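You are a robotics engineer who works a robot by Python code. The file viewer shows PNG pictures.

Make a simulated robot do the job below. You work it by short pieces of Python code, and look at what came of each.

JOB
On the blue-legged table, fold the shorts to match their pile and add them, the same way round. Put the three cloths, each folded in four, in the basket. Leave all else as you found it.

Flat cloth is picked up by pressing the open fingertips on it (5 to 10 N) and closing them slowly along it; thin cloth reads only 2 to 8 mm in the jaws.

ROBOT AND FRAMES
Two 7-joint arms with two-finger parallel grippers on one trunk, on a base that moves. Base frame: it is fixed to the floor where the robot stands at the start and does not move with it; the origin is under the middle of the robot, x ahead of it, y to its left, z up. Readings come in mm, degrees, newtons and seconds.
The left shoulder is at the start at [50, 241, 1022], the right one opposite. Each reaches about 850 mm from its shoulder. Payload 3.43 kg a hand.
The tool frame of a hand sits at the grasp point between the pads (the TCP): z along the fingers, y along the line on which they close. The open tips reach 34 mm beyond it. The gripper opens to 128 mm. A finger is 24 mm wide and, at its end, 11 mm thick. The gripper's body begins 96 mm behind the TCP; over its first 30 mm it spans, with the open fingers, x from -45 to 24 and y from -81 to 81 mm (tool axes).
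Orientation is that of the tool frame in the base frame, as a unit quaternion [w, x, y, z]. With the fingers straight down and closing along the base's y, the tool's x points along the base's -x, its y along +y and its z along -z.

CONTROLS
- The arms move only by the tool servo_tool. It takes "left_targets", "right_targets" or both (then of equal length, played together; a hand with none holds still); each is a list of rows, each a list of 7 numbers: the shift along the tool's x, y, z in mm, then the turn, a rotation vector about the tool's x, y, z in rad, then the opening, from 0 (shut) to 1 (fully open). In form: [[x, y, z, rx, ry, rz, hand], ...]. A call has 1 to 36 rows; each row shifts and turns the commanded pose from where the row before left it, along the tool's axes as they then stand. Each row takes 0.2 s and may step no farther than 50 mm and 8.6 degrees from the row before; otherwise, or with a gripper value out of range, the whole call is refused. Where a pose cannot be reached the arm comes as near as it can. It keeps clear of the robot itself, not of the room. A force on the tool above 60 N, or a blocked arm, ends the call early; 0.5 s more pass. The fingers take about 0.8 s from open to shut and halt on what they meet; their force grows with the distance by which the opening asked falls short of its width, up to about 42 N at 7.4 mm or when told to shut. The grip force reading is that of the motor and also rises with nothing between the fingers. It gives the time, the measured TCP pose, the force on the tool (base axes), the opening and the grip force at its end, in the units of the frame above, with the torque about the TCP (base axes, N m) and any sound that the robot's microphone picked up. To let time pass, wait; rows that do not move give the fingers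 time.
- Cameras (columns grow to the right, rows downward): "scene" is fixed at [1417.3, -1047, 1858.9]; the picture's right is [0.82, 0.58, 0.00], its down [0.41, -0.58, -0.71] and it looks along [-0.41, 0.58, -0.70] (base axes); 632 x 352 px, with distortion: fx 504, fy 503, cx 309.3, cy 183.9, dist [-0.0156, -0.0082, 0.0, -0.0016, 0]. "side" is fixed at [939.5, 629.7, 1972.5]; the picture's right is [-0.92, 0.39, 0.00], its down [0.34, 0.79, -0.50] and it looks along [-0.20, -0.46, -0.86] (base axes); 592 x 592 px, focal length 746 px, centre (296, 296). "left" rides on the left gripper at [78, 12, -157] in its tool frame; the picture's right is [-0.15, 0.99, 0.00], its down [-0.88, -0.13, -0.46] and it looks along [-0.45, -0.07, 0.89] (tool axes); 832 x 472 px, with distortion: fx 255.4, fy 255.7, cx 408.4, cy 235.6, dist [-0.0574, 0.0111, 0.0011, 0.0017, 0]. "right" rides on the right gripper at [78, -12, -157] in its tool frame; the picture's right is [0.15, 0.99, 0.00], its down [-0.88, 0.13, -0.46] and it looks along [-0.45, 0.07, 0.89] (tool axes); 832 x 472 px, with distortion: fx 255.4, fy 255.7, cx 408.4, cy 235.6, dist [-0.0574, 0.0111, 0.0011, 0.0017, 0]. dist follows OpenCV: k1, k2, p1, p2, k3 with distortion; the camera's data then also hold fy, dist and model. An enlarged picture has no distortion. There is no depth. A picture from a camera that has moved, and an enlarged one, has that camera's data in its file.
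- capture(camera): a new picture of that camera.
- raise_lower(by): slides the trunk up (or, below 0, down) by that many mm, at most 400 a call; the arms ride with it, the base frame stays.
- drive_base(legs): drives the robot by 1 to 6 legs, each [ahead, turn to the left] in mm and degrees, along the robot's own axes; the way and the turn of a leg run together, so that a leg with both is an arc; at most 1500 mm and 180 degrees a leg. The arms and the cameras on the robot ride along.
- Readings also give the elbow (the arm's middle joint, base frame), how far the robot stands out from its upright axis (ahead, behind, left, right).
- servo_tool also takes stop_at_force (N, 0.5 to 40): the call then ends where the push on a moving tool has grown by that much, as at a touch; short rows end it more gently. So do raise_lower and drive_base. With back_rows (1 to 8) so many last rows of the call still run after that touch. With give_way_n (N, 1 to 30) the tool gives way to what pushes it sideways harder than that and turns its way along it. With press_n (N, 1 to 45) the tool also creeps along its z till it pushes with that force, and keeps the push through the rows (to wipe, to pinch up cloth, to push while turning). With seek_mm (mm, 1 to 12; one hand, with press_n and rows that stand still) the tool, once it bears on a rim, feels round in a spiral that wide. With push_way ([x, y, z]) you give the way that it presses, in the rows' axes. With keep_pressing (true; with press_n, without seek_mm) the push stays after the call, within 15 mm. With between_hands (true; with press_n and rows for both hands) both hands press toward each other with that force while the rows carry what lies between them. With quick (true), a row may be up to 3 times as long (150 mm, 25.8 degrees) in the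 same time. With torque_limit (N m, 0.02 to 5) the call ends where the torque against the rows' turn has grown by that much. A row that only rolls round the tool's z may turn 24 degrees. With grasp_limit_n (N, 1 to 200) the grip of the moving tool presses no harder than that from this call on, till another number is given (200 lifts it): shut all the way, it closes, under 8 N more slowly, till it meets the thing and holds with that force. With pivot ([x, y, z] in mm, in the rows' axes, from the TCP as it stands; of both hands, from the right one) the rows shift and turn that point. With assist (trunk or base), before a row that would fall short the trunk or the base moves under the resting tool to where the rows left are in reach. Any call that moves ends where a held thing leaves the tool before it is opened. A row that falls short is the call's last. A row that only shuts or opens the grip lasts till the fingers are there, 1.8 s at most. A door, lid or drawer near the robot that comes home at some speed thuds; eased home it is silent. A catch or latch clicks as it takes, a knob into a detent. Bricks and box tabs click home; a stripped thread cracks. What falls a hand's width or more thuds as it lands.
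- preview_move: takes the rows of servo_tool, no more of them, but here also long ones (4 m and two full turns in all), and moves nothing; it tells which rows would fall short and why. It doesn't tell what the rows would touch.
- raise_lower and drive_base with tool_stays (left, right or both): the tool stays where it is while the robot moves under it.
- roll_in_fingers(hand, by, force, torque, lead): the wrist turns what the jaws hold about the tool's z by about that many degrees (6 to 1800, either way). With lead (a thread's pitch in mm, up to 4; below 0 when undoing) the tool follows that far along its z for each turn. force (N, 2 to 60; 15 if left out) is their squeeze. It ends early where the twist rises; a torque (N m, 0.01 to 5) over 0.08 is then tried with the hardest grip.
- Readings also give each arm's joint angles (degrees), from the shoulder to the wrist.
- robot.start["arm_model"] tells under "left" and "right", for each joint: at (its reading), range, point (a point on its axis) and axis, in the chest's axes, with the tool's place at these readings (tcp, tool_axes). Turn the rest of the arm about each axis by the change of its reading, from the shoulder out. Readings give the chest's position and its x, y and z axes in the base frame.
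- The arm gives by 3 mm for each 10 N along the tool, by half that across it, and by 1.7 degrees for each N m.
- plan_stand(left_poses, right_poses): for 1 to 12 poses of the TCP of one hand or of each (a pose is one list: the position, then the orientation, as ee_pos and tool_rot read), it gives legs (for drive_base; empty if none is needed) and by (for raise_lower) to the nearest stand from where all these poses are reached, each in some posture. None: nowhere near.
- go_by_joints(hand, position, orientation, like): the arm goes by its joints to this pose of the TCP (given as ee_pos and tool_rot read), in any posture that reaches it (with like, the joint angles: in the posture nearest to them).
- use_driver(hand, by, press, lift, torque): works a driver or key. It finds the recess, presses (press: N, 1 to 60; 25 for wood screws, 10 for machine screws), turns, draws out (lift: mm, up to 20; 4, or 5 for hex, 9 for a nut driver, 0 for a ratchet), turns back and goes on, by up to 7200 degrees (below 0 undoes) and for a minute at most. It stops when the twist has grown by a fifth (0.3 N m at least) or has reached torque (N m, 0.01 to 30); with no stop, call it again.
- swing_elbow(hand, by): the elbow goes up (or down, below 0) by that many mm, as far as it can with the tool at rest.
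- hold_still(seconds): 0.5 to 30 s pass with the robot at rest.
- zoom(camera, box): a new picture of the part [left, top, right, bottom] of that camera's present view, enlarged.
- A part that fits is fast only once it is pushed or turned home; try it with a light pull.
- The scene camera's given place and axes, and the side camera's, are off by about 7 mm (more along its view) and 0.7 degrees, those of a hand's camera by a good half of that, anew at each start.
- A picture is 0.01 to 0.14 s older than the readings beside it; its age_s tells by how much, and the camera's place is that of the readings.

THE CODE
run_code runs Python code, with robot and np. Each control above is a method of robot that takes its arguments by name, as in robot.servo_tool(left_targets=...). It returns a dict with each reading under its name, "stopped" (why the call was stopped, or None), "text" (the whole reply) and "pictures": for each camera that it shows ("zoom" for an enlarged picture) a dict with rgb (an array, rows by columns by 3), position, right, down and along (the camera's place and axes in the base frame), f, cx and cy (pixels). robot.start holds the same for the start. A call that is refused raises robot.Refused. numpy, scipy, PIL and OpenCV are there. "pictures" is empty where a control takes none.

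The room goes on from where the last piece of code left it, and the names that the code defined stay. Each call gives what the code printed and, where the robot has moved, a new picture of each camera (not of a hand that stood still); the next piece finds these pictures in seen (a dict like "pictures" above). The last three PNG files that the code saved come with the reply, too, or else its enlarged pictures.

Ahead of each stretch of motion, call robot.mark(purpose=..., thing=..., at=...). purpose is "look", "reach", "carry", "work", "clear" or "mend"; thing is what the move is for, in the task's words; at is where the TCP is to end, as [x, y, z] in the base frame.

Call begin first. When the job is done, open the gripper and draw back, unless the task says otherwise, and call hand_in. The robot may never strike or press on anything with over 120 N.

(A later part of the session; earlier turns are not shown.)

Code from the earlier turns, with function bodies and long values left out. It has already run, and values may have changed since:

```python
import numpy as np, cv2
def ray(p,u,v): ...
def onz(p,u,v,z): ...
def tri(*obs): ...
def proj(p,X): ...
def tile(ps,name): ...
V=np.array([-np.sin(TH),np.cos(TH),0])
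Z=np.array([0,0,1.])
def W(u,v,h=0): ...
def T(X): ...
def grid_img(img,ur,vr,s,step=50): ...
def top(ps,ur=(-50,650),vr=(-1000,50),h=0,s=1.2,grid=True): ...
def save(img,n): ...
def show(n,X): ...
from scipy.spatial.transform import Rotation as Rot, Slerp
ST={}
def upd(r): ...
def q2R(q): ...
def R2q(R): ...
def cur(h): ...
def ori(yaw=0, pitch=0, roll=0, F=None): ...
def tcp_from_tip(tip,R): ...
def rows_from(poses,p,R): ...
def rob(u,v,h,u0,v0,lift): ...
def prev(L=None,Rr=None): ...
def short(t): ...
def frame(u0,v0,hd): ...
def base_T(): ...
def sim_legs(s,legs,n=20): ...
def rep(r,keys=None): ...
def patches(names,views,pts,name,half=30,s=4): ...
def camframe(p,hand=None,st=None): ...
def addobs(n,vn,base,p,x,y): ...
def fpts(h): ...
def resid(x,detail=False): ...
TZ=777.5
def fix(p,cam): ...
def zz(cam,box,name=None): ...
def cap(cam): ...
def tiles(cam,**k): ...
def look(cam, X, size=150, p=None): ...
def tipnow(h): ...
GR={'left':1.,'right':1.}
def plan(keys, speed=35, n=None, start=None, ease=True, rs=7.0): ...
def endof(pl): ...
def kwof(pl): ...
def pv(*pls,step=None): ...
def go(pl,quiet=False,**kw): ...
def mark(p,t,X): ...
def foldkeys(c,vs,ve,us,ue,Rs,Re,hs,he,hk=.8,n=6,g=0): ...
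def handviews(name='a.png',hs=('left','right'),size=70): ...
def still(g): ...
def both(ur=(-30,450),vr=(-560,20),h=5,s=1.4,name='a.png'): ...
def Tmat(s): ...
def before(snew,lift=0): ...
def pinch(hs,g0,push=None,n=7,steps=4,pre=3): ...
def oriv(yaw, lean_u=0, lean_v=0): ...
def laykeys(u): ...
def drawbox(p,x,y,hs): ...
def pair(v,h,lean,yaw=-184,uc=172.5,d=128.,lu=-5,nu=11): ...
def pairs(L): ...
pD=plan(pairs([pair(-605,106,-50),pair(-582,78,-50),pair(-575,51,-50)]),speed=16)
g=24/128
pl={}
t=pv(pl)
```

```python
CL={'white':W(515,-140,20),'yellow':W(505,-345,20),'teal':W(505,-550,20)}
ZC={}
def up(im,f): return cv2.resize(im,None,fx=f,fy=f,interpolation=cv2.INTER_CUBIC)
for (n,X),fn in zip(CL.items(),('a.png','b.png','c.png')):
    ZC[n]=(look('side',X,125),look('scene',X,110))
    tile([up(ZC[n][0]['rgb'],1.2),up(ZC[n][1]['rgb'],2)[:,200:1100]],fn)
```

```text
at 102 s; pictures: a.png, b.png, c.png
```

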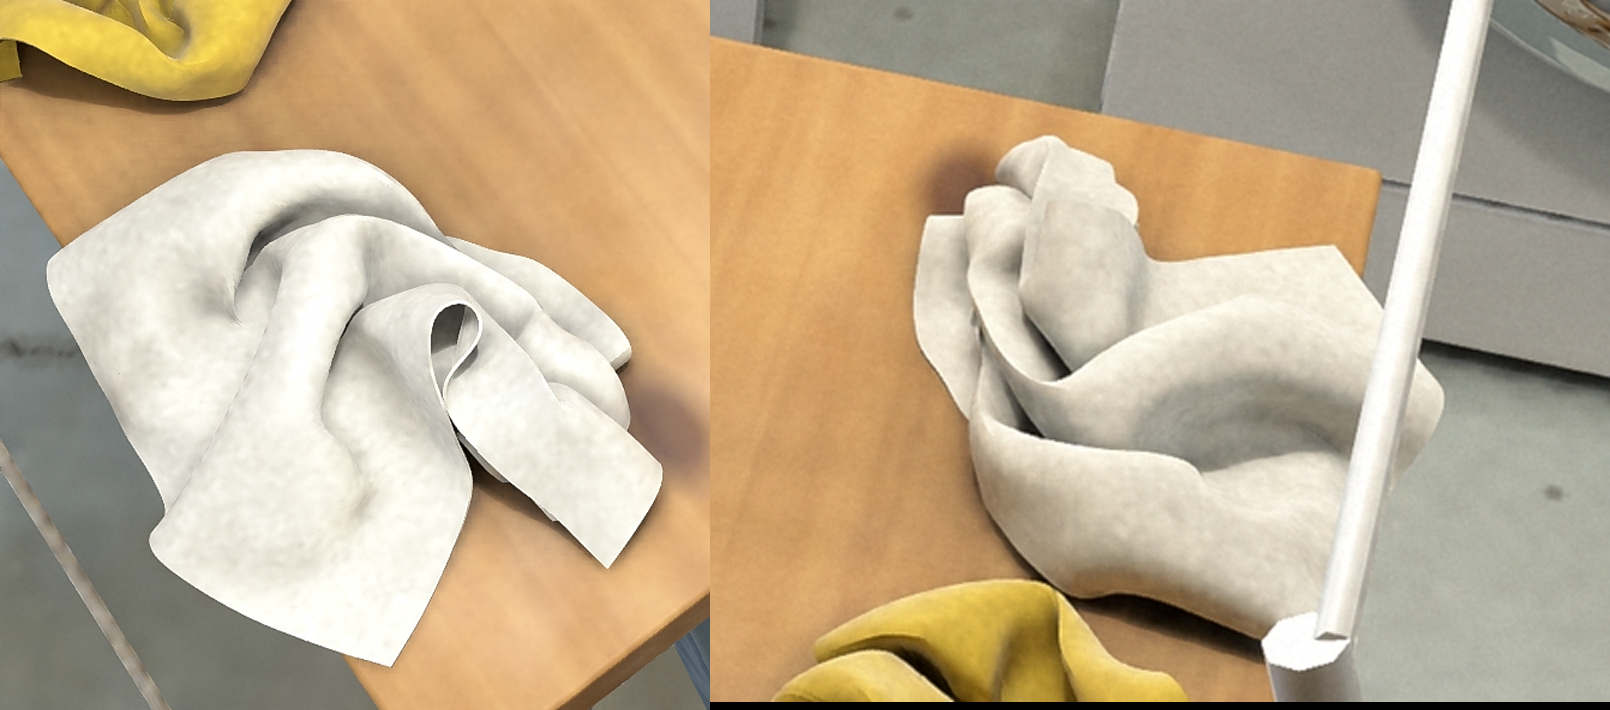

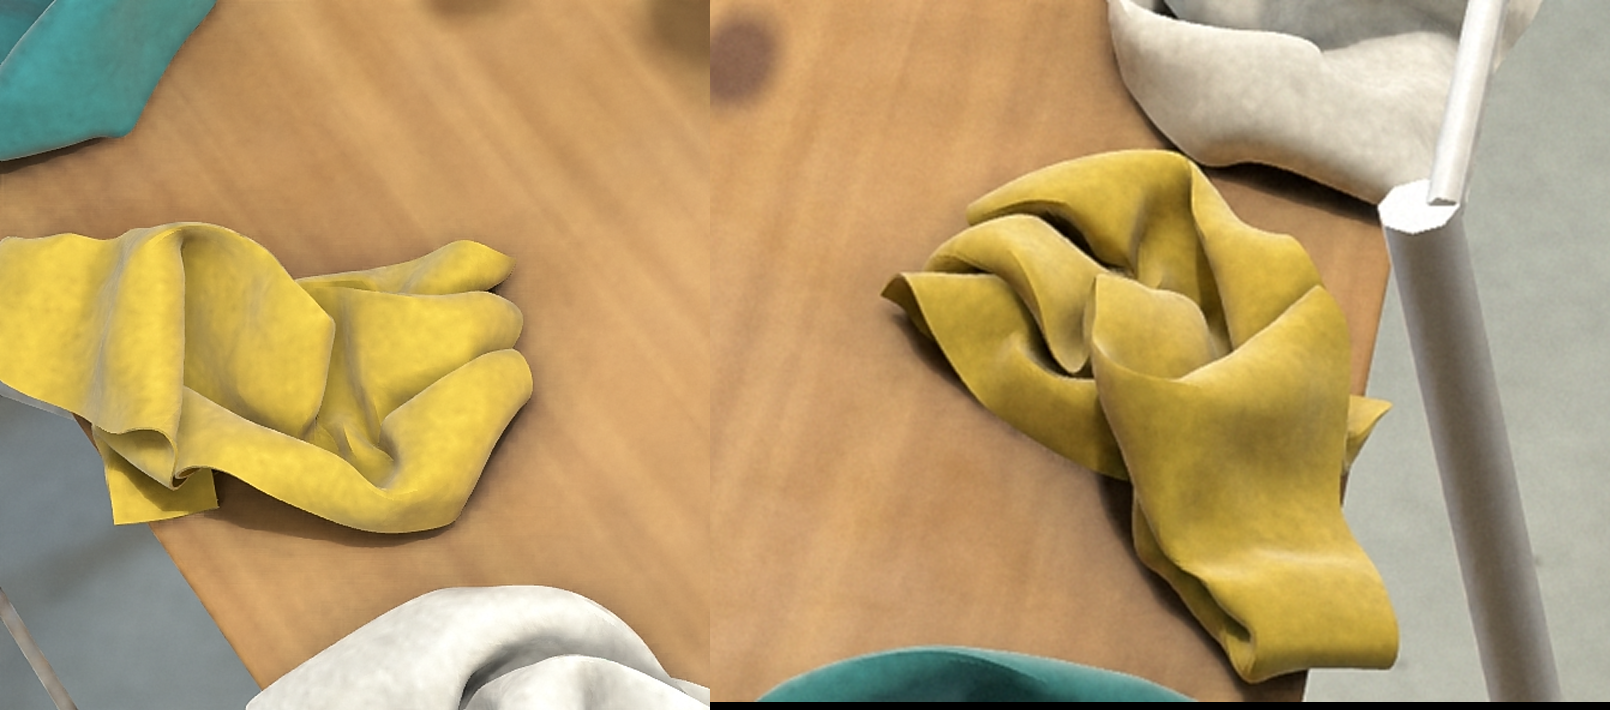

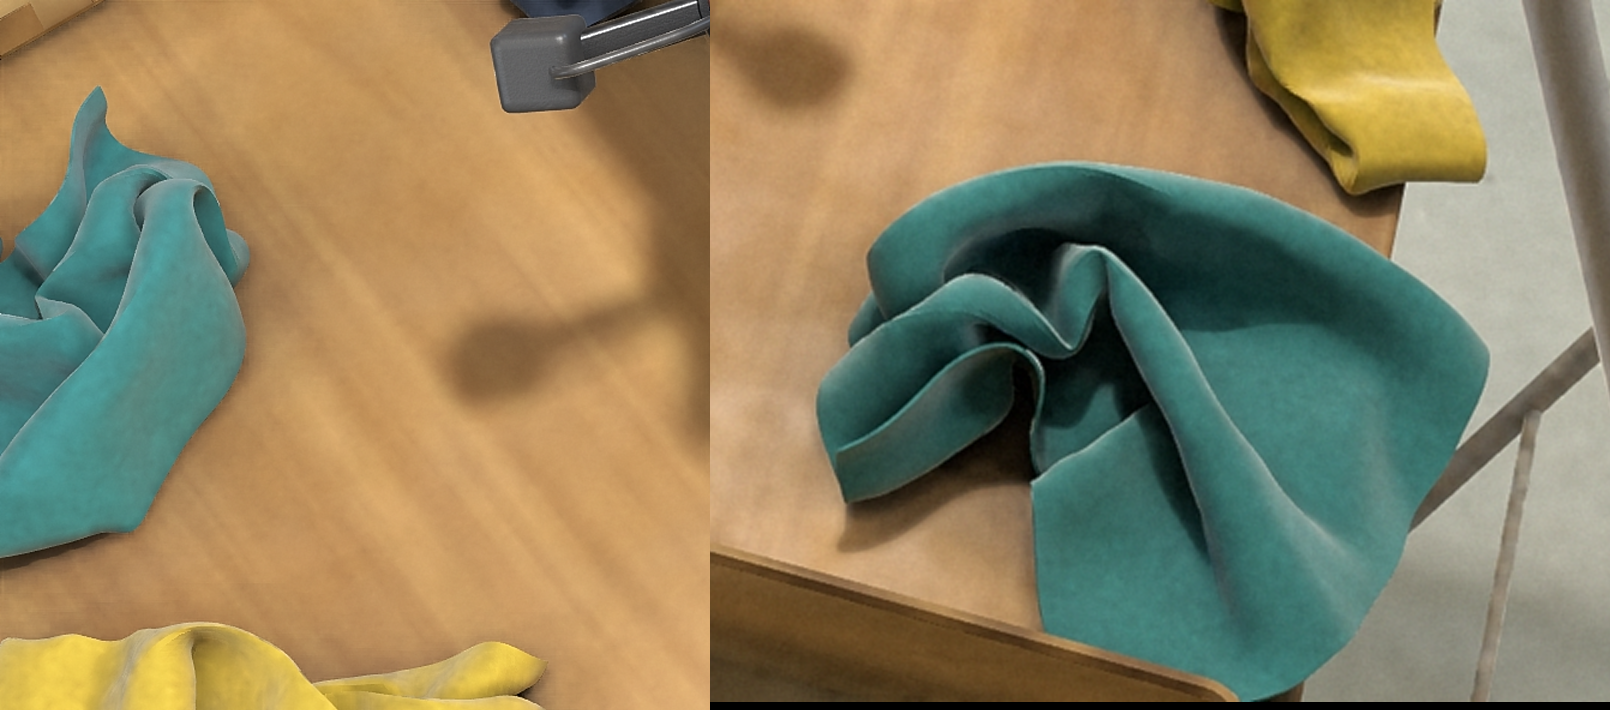

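```python
print(base_T(), T(tipnow('left')), T(tipnow('right')))
def sc_px(x,y): return ((x-710+200)/2,y/2)
zs,zc=ZC['teal']
for n,a,b in [('Vtip',(100,87),(848,502)),('corner',(80,110),(836,450)),('corner2',(100,87),(836,450))]:
    X,e=tri((zs,a[0]/1.2,a[1]/1.2),(zc,*sc_px(*b))); print(n,T(X),e)
print('T2',T(onz(zc,*sc_px(1033,482),TZ+3)))
zb=look('side',W(340,-700,30),90); zb2=look('scene',W(420,-760,30),130)
tile([zb['rgb'],zb2['rgb']],'a.png')
b0=base_T(); B=before(np.array([b0[0],b0[1],0.]))
pA=plan({'right':[B(W(260,-520,140),oriv(-140,0,-10),.3),B(W(395,-620,115),oriv(-105,8,0),.3)],'left':[B(W(280,-250,130),oriv(-130,0,-35),.3),B(W(260,-110,150),oriv(-90,0,-30),.3)]},speed=40)
print(pv(pA))
```

```text
[-192.  -308.5  -21.9] [ 242.2 -510.2  101.7] [  93.4 -501.5  101.3]
Vtip [ 426.4 -631.5   20.9] [4.0, 4.0]
corner [ 428.5 -620.7   29.1] [5.3, 5.3]
corner2 [ 423.5 -622.4   32. ] [0.1, 0.1]
T2 [ 481.5 -594.     3. ]
[[15] rows->15] every row is in reach
at 102 s; pictures: scene, side, a.png
```

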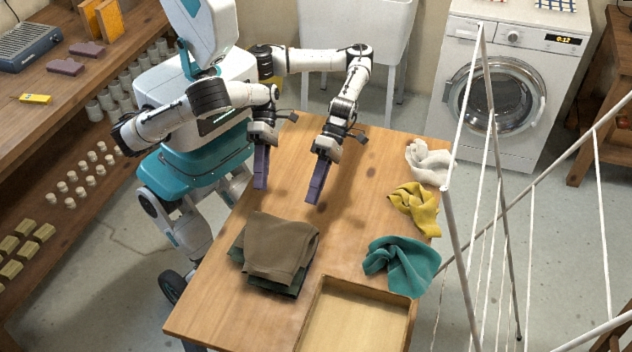

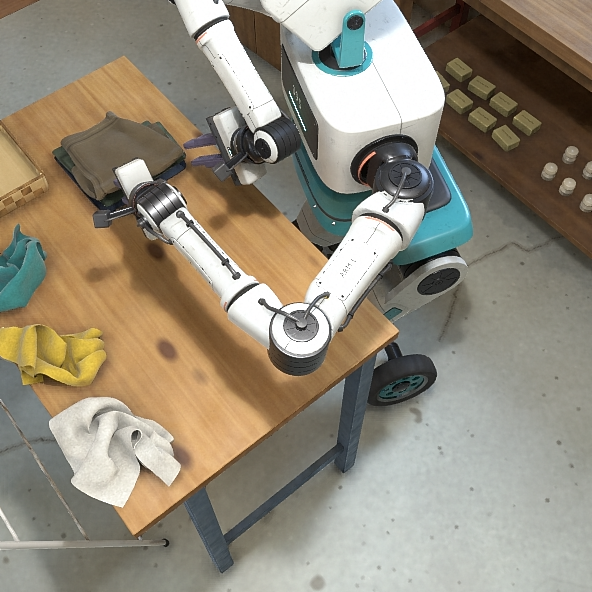

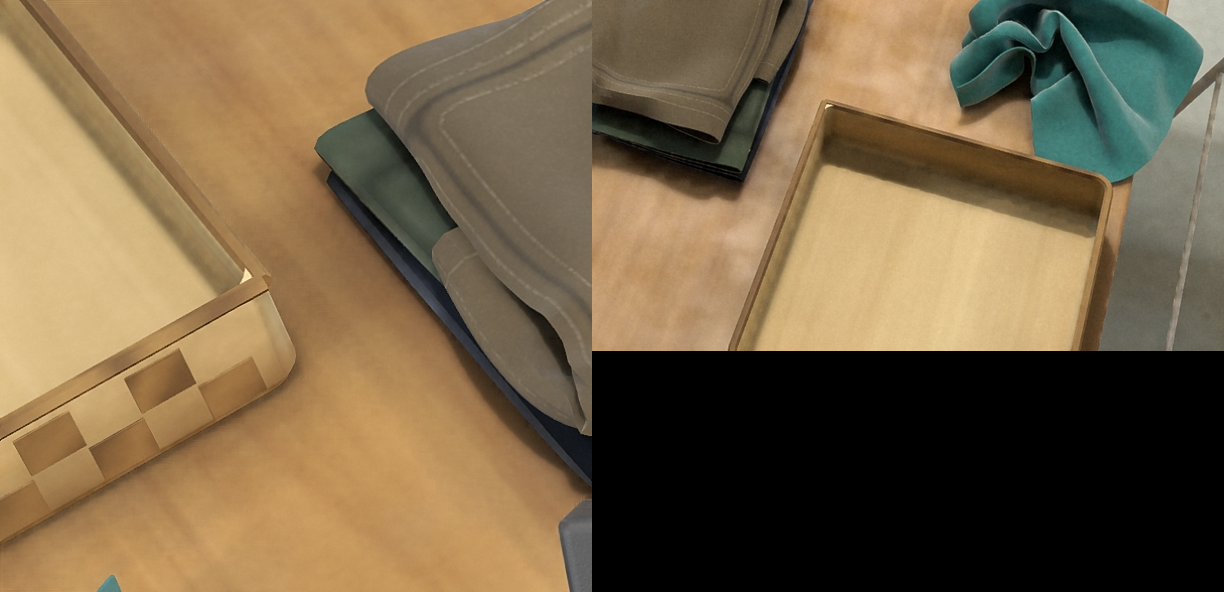

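```python
X,e=tri((zb,266,277),(zb2,825-592,102)); print('basket rim corner',T(X),e)
for px in[(1107,180),(730,350)]: print(T(onz(zb2,px[0]-592,px[1],X[2])))
mark('reach','teal cloth',W(425,-612,50))
r=rep(robot.drive_base(legs=[[0,21.9]])); print(base_T())
pA=plan({'right':[(W(270,-520,140),oriv(-140,0,-10),.3),(W(415,-622,100),oriv(-110,8,0),.25)],'left':[(W(280,-250,130),oriv(-130,0,-35),.3),(W(260,-110,150),oriv(-90,0,-30),.3)]},speed=40)
t=pv(pA); print(t)
if 'every row' in t:
    r=go(pA)
    zr=look('right',W(450,-590,25),70); zr2=look('right',W(500,-560,25),150)
    tile([zr['rgb'],zr2['rgb']],'a.png')
```

```text
basket rim corner [ 329.4 -681.8   50.3] [0.7, 0.7]
[ 552.2 -682.8   50.3]
[ 328.1 -899.4   50.3]
t=104.4 stopped=None
 left: tipT=[ 287.3 -335.7  101.3] w=23.8 gf=0.1 F=[-0.6, 0.6, -1.0] q=[91.5, 44.0, -86.3, 110.7, 101.0, -44.2, -100.5] el=[ 96.6 132.5 251.5]
 right: tipT=[ 145.2 -382.3  101.2] w=23.4 gf=0.1 F=[-1.2, -0.2, 0.1] q=[120.1, -11.2, -100.8, 111.7, -76.4, 114.9, 91.4] el=[ 118.9 -471.8  391.5]
[-193.2 -311.5   -0.3]
[[15] rows->15] every row is in reach
t=107.9 stopped=None
 left: tipT=[ 260.  -109.3  150.3] w=38.8 gf=0.1 F=[-0.6, -0.5, -1.5] q=[110.5, 60.2, -91.6, 97.1, 125.5, -85.1, -49.6] el=[ 21.2 191.4 303.5]
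 right: tipT=[ 415.4 -621.6   99.6] w=33.6 gf=0.1 F=[-1.1, 2.4, -0.4] q=[110.2, 38.1, -103.2, 63.7, -78.9, 89.1, -45.8] el=[  98.7 -726.5  328.5]
  ["left joints allow a turn about the tool's z of: [130.0, -240.0]", "right joints allow a turn about the tool's z of: [220.0, -120.0]"]
at 108 s; pictures: scene, right, left, side, a.png
```

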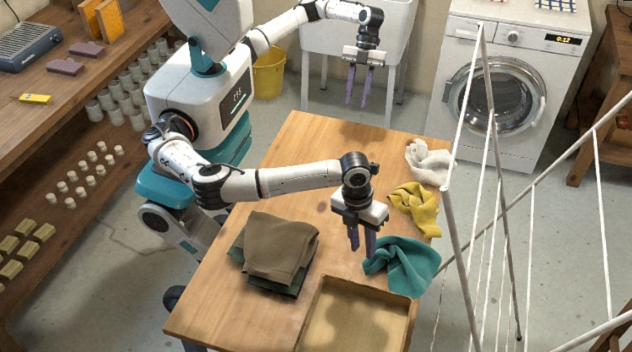

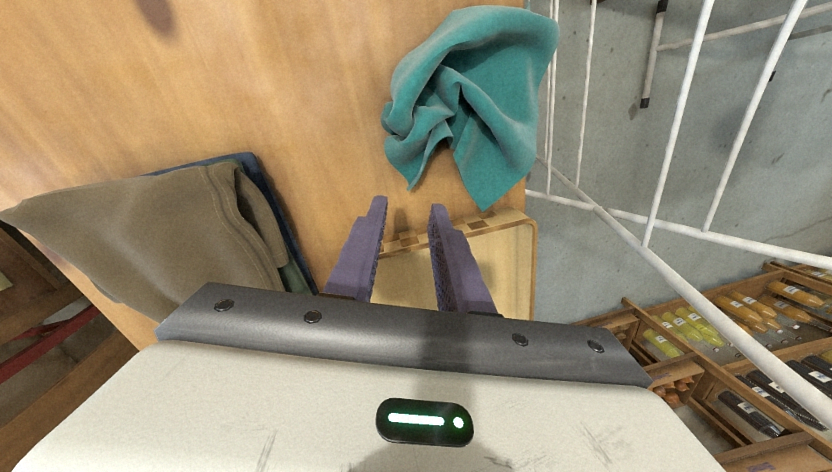

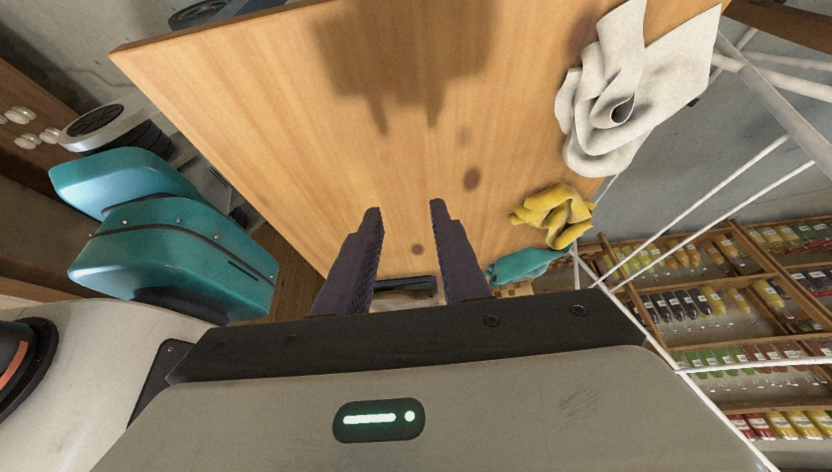

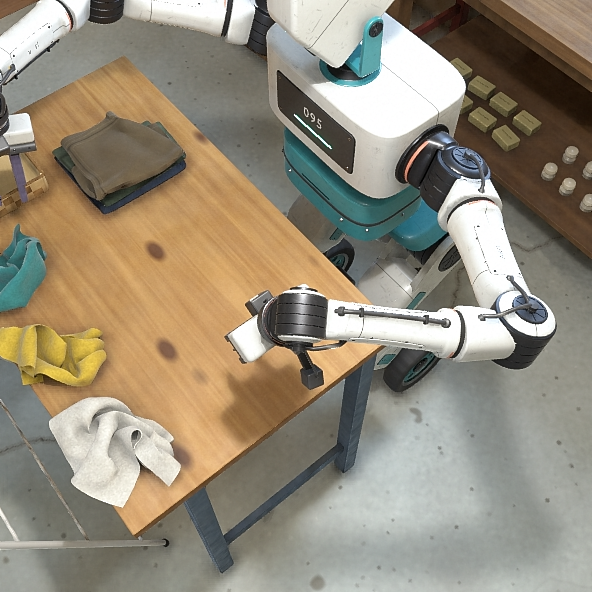

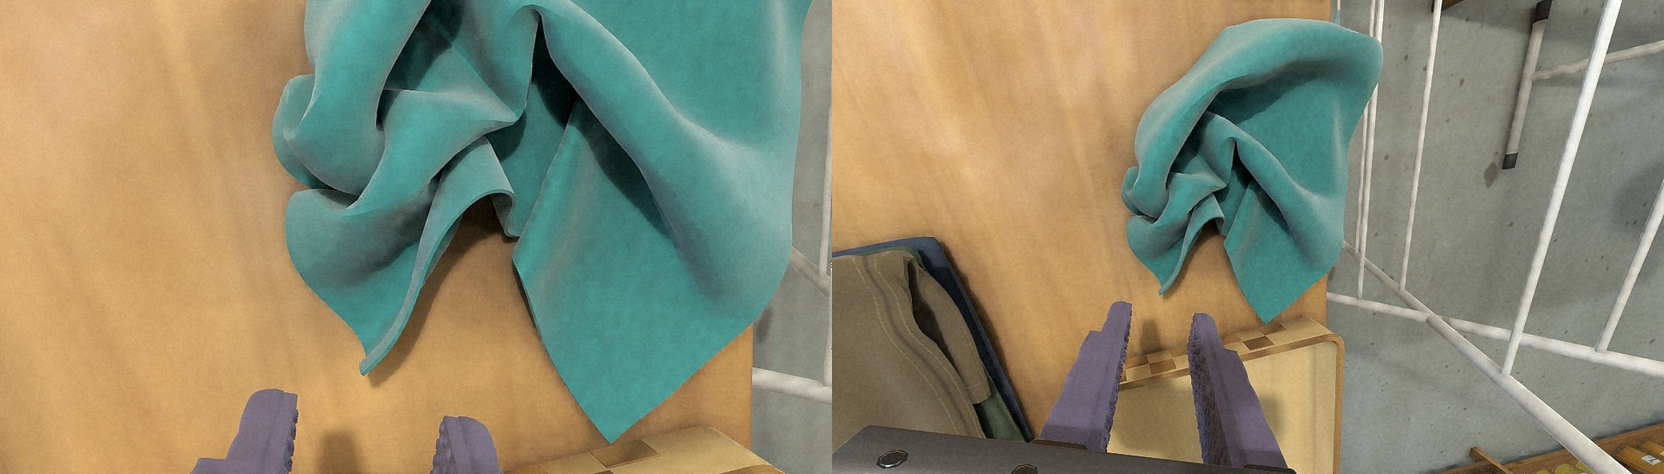

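```python
zs,zc=ZC['teal']
def epi(pa,px,pb,hs=(0,20,40,60),img=None):
    im=pb['rgb'].copy() if img is None else img
    for h in hs:
        q=proj(pb,onz(pa,*px,TZ+h)); cv2.circle(im,tuple(np.round(q).astype(int)),2,(255,0,0),-1); cv2.putText(im,str(h),tuple(np.round(q+[3,-3]).astype(int)),0,.35,(255,255,0),1)
    return im
for b in[(836,450),(848,502)]:
    X,e=tri((zr,363,375),(zc,*sc_px(*b))); print(b,T(X),e)
X,e=tri((zr,363,375),(zs,100/1.2,87/1.2)); print('side',T(X),e)
zc2=look('scene',W(440,-600,25),45); zs2=look('side',W(440,-600,25),45); zr3=look('right',W(430,-605,25),35)
im=None
for px in[(363,375),(385,345),(415,280),(290,250),(325,305)]: im=epi(zr,px,zc2,img=im)
tile([up(im,1.5),zs2['rgb']],'a.png'); save(zr3['rgb'],'b.png')
```

```text
(836, 450) [ 424.3 -623.6   33.9] [0.7, 0.7]
(848, 502) [ 428.2 -628.7   16. ] [1.8, 1.8]
side [ 424.3 -624.2   30.3] [1.0, 1.0]
at 108 s; pictures: a.png, b.png
```

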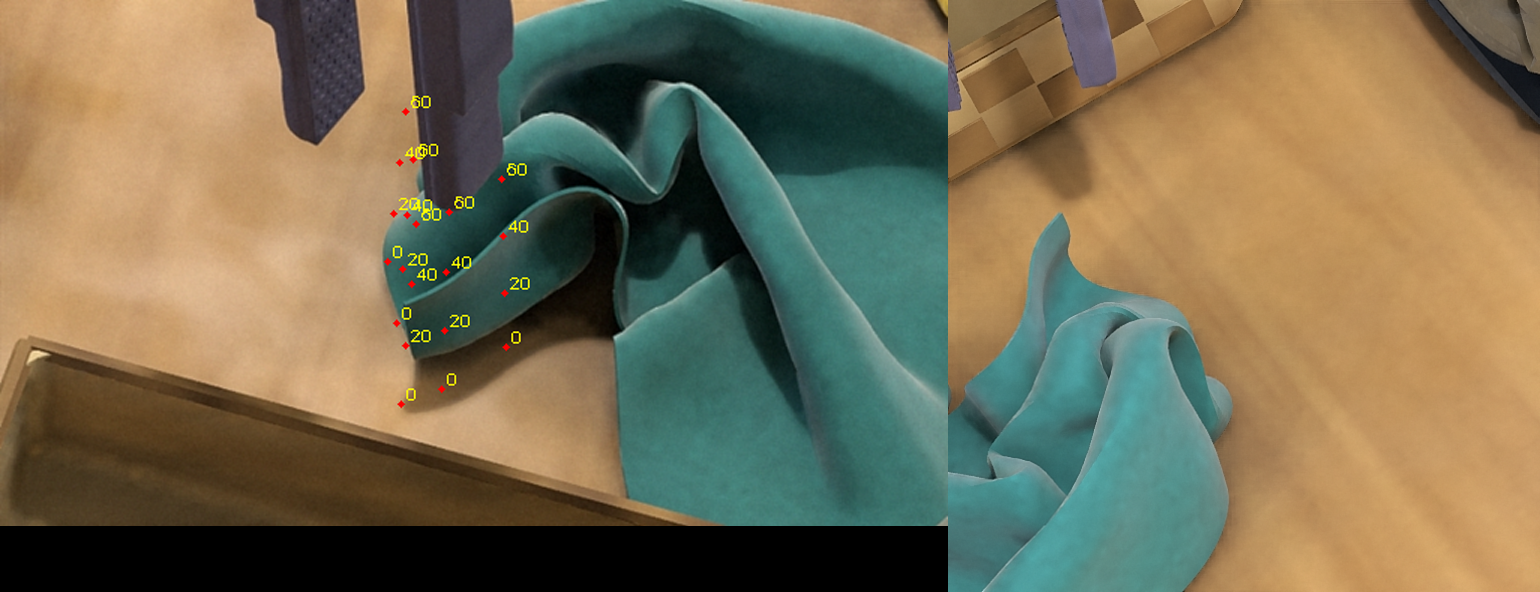

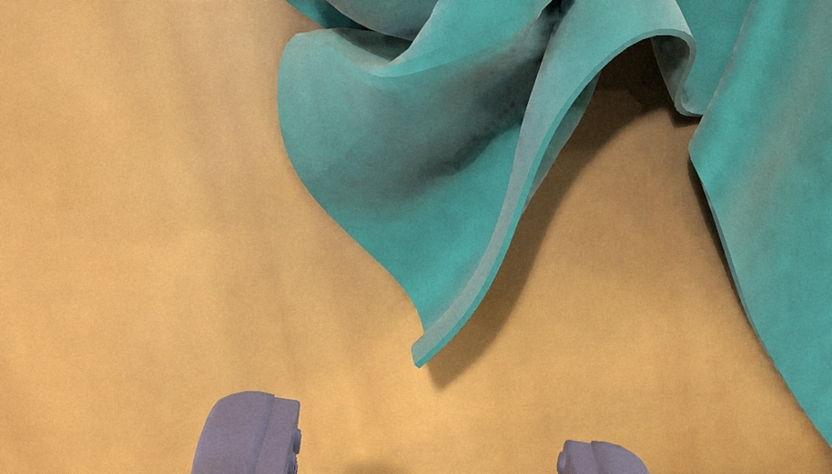

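```python
R1=oriv(-120,0,0); g=22/128
p=plan({'right':[(W(431,-616,55),R1,g),(W(432.5,-614,18),R1,g)]},speed=20)
t=pv(p); print(t)
if 'every row' in t:
    r=go(p)
    tile([look('right',tipnow('right'),40)['rgb'],look('scene',tipnow('right'),45)['rgb']],'a.png')
```

```text
[[7] rows->7] every row is in reach
t=109.5 stopped=None
 left: tipT=[ 260.  -109.7  150.2] w=38.8 gf=0.1 F=[-1.1, 0.3, -1.8] q=[110.5, 60.1, -91.6, 97.1, 125.4, -85.2, -49.7] el=[ 21.2 191.4 303.5]
 right: tipT=[ 432.2 -614.4   18.2] w=21.7 gf=0.0 F=[-0.8, 3.5, -0.1] q=[99.6, 27.0, -104.3, 43.6, -76.8, 89.6, -44.6] el=[ 138.1 -674.5  286.5]
  ["right joints allow a turn about the tool's z of: [220.0, -120.0]"]
at 110 s; pictures: scene, right, side, a.png
```

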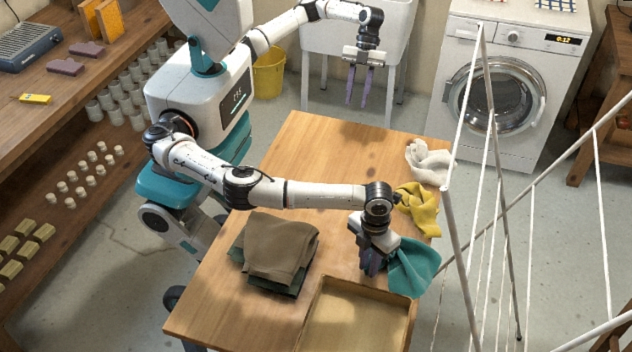

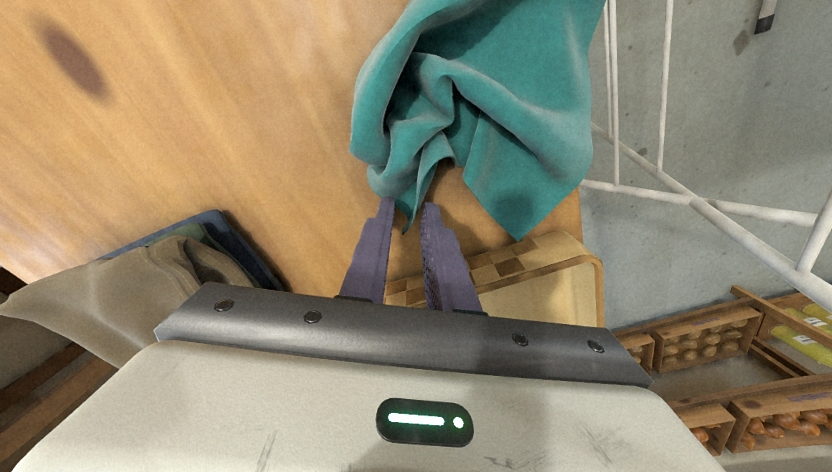

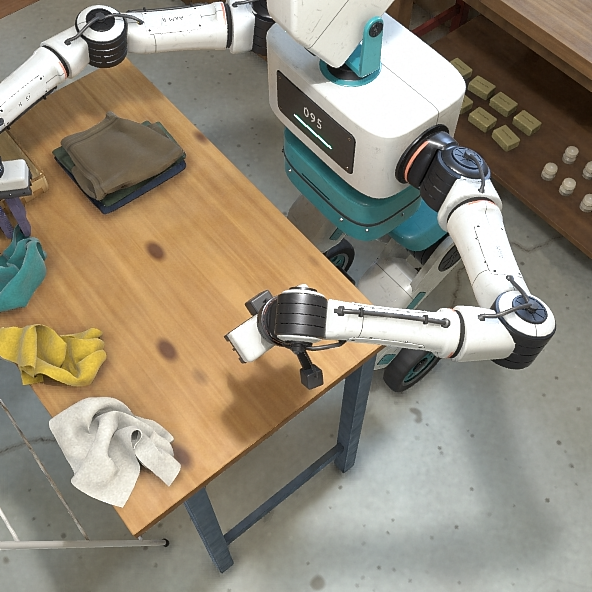

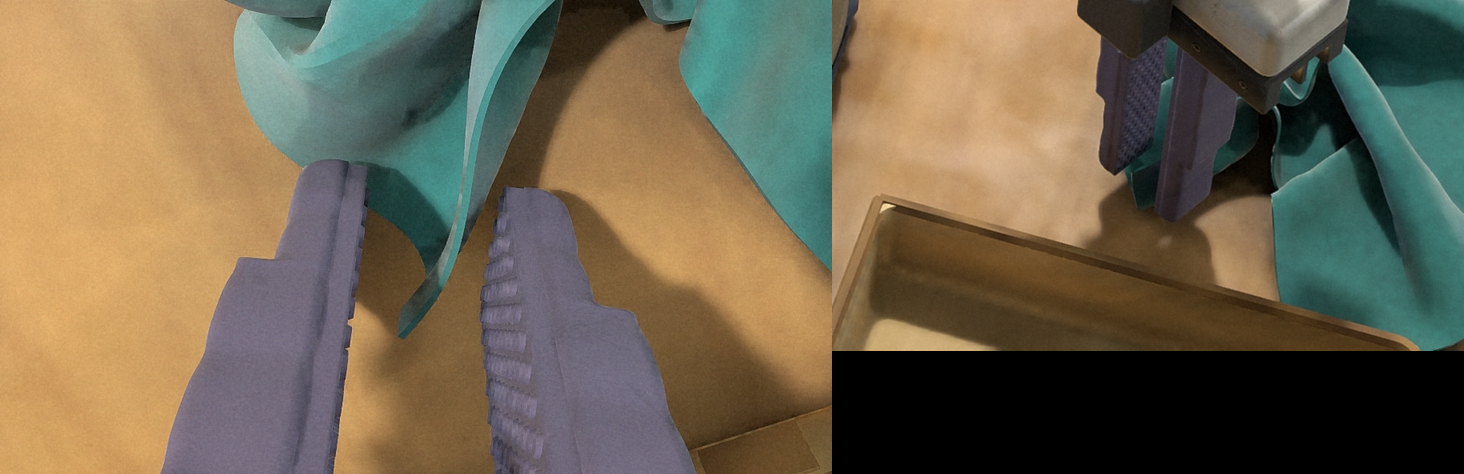

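```python
print(ST['time_s'], T(tipnow('right')), ST['right_width'])
GR['right']=0
pL=plan({'right':[(W(428,-595,130),oriv(-115,5,5),0),(W(375,-505,290),oriv(-100,18,20),0),(W(270,-410,400),oriv(-90,20,30),0)]},speed=30)
t=pv(pL); print(t)
if 'every row' in t:
    r=rep(robot.servo_tool(right_targets=[still(0)]*2))
    if ST['right_width']>0.5:
        mark('work','teal cloth',pL['right'][-1][0]); r=go(pL)
        X=tipnow('right')-210*Z
        zs=look('side',X,260); zc=look('scene',X,240); zl=look('left',X,260)
        tile([zs['rgb'],up(zc['rgb'],1.68)[:,200:860]],'a.png'); save(zl['rgb'],'b.png')
```

```text
109.5 [ 432.2 -614.4   18.2] 21.7
[[19] rows->19] every row is in reach
t=110.5 stopped=None
 left: tipT=[ 260.1 -109.6  150.2] w=38.8 gf=0.1 F=[-1.1, 0.4, -1.8] q=[110.5, 60.1, -91.6, 97.1, 125.4, -85.2, -49.7] el=[ 21.2 191.4 303.5]
 right: tipT=[ 432.3 -614.5   18.1] w=1.8 gf=42.2 F=[-0.9, 3.4, -0.1] q=[99.6, 27.0, -104.3, 43.6, -76.8, 89.6, -44.7] el=[ 138.1 -674.5  286.5]
t=114.8 stopped=None
 left: tipT=[ 259.9 -109.5  150.4] w=38.8 gf=0.1 F=[0.2, 1.3, -0.9] q=[110.5, 60.1, -91.6, 97.0, 125.4, -85.2, -49.7] el=[ 21.2 191.4 303.5]
 right: tipT=[ 268.6 -409.   399.9] w=1.8 gf=41.8 F=[2.3, 1.6, 1.7] q=[134.9, 37.2, -82.5, 79.9, -56.2, 91.9, -28.2] el=[  38.5 -722.2  428.5]
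  ["right joints allow a turn about the tool's z of: [220.0, -150.0]"]
at 115 s; pictures: scene, right, side, a.png, b.png
```

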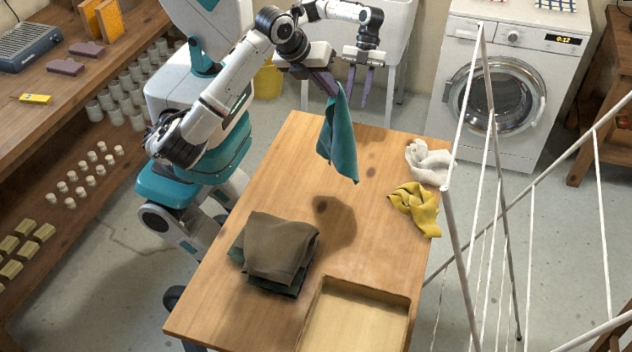

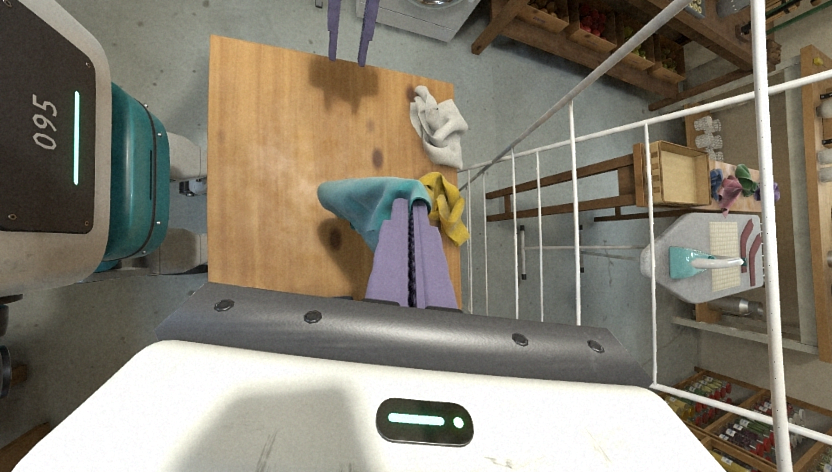

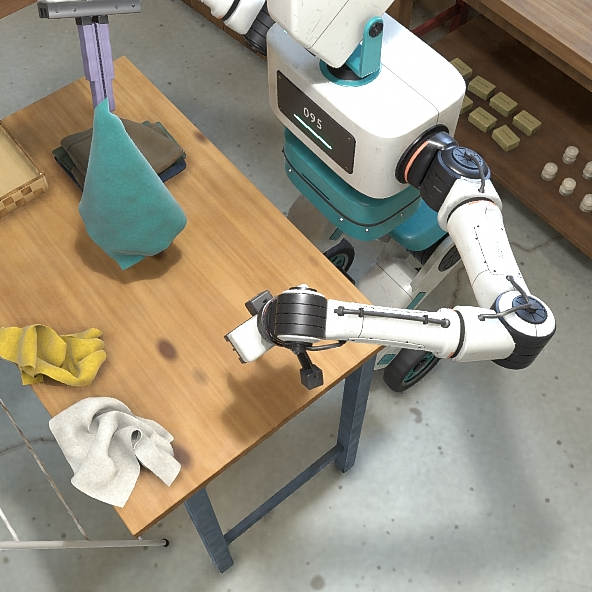

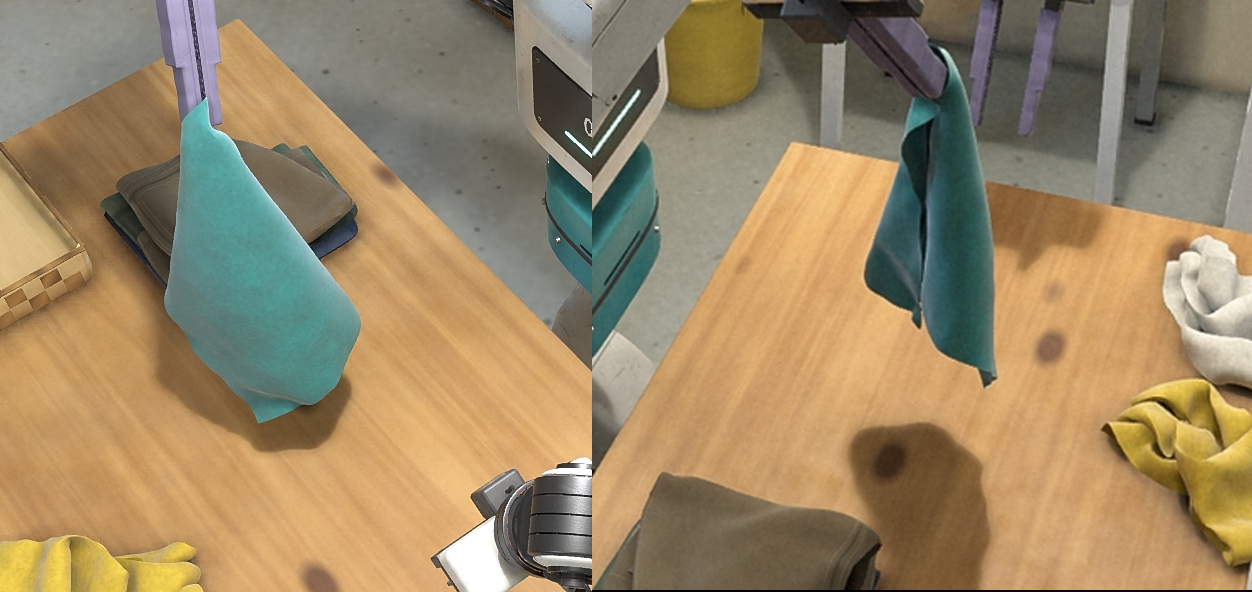

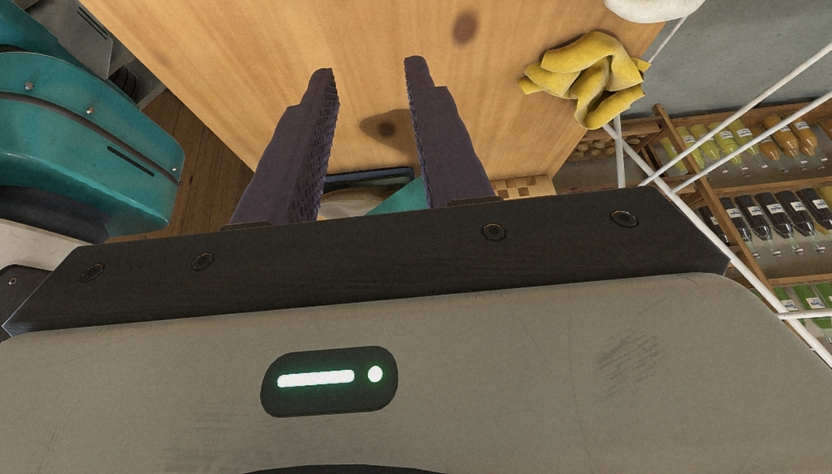

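```python
Xb,e=tri((zs,259,423),(zc,(988-592+200)/1.68,387/1.68)); print('bottom',T(Xb),e)
zc2=look('scene',W(260,-410,150),100); zs2=look('side',W(260,-400,120),130); zr=look('right',W(260,-400,200),150)
tile([up(zc2['rgb'],2)[:,250:1000],zs2['rgb']],'a.png'); save(zr['rgb'],'b.png')
```

```text
bottom [ 318.2 -373.1   71.4] [4.4, 4.4]
at 117 s; pictures: a.png, b.png
```

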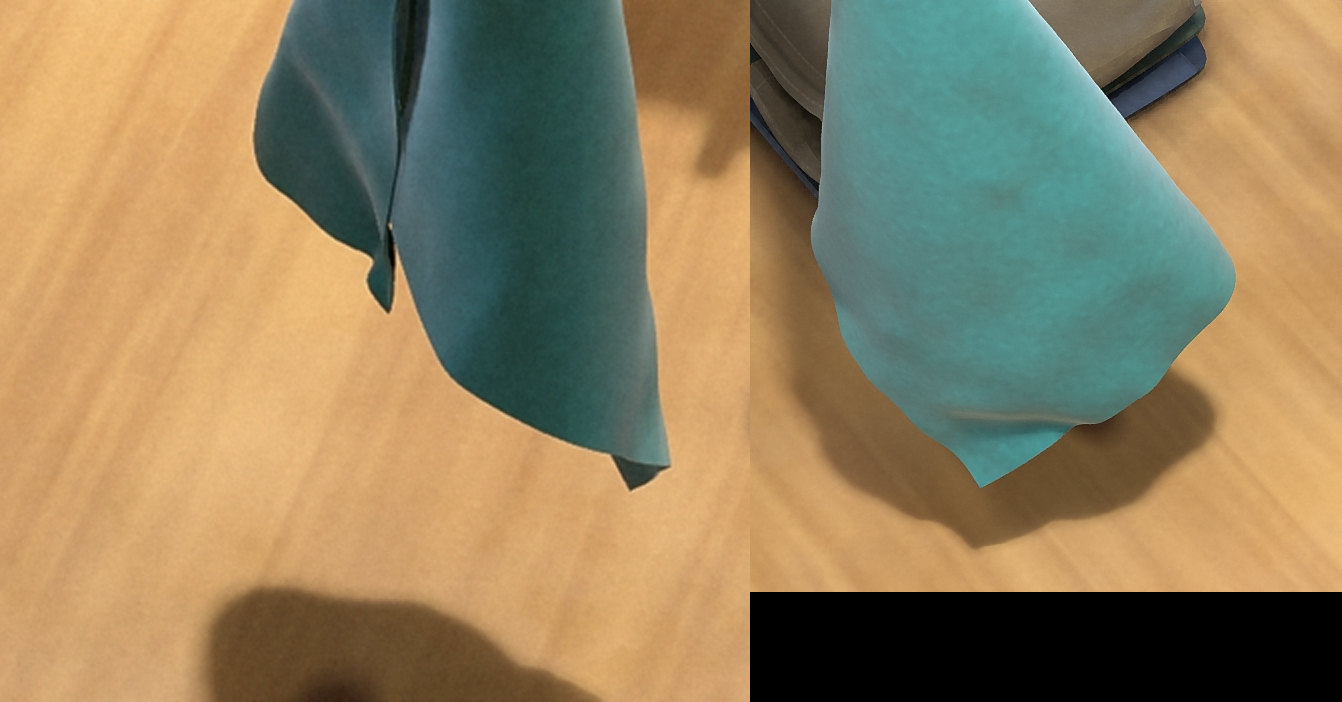

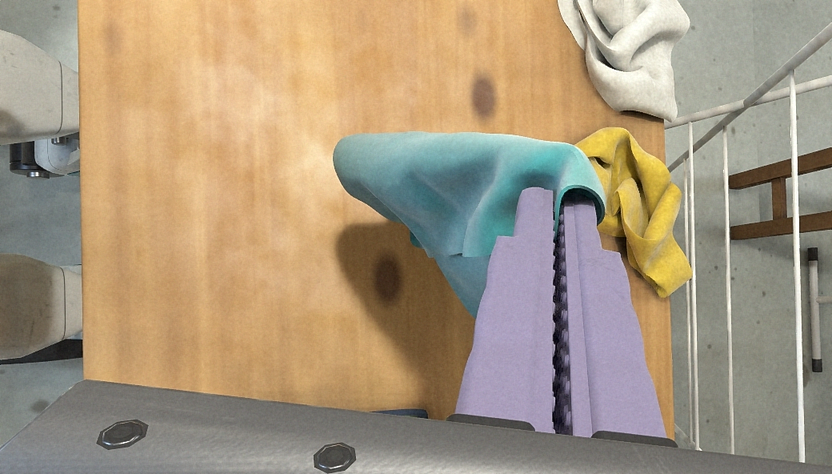

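```python
X,e=tri((zc2,(388+250)/2,312/2),(zr,413,244)); print('T4',T(X),e)
def rz(R,a): return Rot.from_euler('z',a,degrees=True).as_matrix()@R
Rr=cur('right')[1]
for (u,v,h,a) in [(320,-400,365,-110),(300,-420,350,-110),(310,-410,360,-100),(300,-420,350,-100)]:
    pl=plan({'right':[(W((270+u)/2,(-409+v)/2,380),rz(Rr,a/2),0),(W(u,v,h),rz(Rr,a),0)],'left':[(W(220,-180,140),ori(-65,28),.3),(W(175,-285,125),ori(-40,50),.3)]},rs=5.5)
    t=pv(pl); print((u,v,h,a),t)
    if 'every row' in t: break
```

```text
T4 [ 256.3 -399.   155.4] [0.6, 0.6]
(320, -400, 365, -110) [[22] rows->22] left hand would fall short: row 19, 20, 21, 22 (row 19: joint 4 at its end ; short by 13.0 mm and 3.0 degrees; the last pose is in reach with the trunk moved by -100.0 mm)
(300, -420, 350, -110) [[22] rows->22] left hand would fall short: row 19, 20, 21, 22 (row 19: joint 4 at its end ; short by 13.0 mm and 3.0 degrees; the last pose is in reach with the trunk moved by -100.0 mm)
(310, -410, 360, -100) [[21] rows->21] left hand would fall short: row 18, 19, 20, 21 (row 18: joint 4 at its end ; short by 12.0 mm and 3.0 degrees; the last pose is in reach with the trunk moved by -100.0 mm)
(300, -420, 350, -100) [[21] rows->21] left hand would fall short: row 18, 19, 20, 21 (row 18: joint 4 at its end ; short by 12.0 mm and 3.0 degrees; the last pose is in reach with the trunk moved by -100.0 mm)
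at 117 s; pictures: scene, side
```

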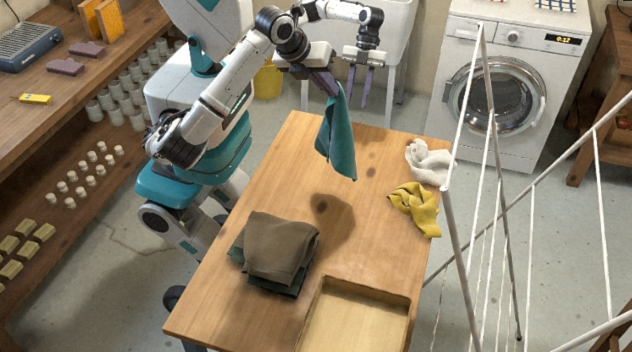

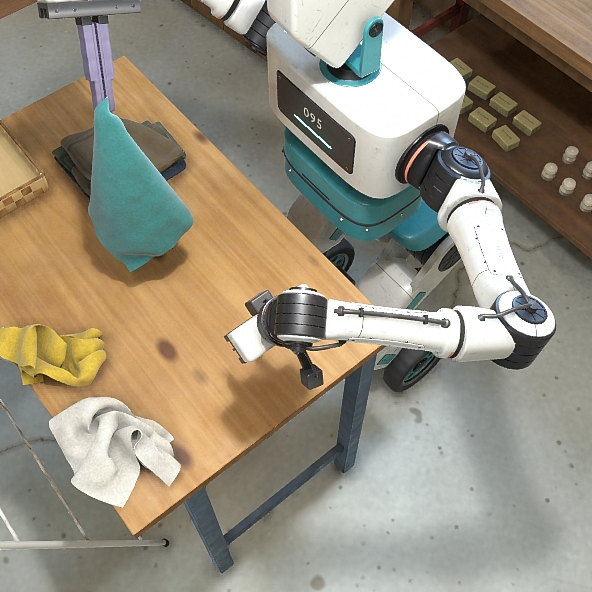

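```python
for (u,v,h,a) in [(325,-400,365,-125),(320,-400,365,-118),(320,-400,365,-110)]:
    pl=plan({'right':[(W((270+u)/2,(-409+v)/2,380),rz(Rr,a/2),0),(W(u,v,h),rz(Rr,a),0)],'left':[(W(240,-190,140),ori(-65,28),.3),(W(222,-295,135),ori(-42,52),.3)]},rs=5.)
    t=pv(pl); print((u,v,h,a),t)
    if 'every row' in t: break
if 'every row' in t:
    mark('reach','teal cloth',W(310,-375,140)); r=go(pl); rep(robot.hold_still(seconds=1.0))
    X=W(u+10,v,140)
    zs=look('side',X,170); zc=look('scene',X,130); zl=look('left',X,110)
    tile([zs['rgb'],up(zc['rgb'],1.68)[:,200:860]],'a.png'); save(zl['rgb'],'b.png')
```

```text
(325, -400, 365, -125) [[28] rows->28] right hand would fall short: row 26, 27 (row 26: the arm would meet the robot's body; short by 4.0 mm and 4.0 degrees; the last pose is in reach with the trunk moved by 100.0 mm)
(320, -400, 365, -118) [[26] rows->26] every row is in reach
t=123.0 stopped=None
 left: tipT=[ 222.6 -295.4  134.3] w=38.8 gf=0.0 F=[-1.2, 1.7, -1.6] q=[114.5, 46.8, -98.7, 143.3, 59.1, -56.4, 71.2] el=[ 67.7 144.2 334.5]
 right: tipT=[ 320.  -400.7  365.2] w=1.8 gf=41.8 F=[0.6, 1.6, 0.6] q=[142.1, -14.2, -121.6, 36.8, -64.4, 115.8, 62.8] el=[  47.9 -458.   470.5]
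  ["left joints allow a turn about the tool's z of: [310.0, -140.0]", "right joints allow a turn about the tool's z of: [0.0, -230.0]"]
t=124.0 stopped=None
 left: tipT=[ 222.6 -295.5  134.5] w=38.8 gf=0.0 F=[-0.7, 1.5, -1.8] q=[114.5, 46.9, -98.6, 143.3, 59.2, -56.4, 71.1] el=[ 67.7 144.2 334.5]
 right: tipT=[ 319.9 -400.7  365.1] w=1.8 gf=41.6 F=[0.5, 1.6, 0.6] q=[142.1, -14.2, -121.6, 36.8, -64.4, 115.8, 62.8] el=[  47.9 -458.   470.5]
at 124 s; pictures: scene, right, left, side, a.png, b.png
```

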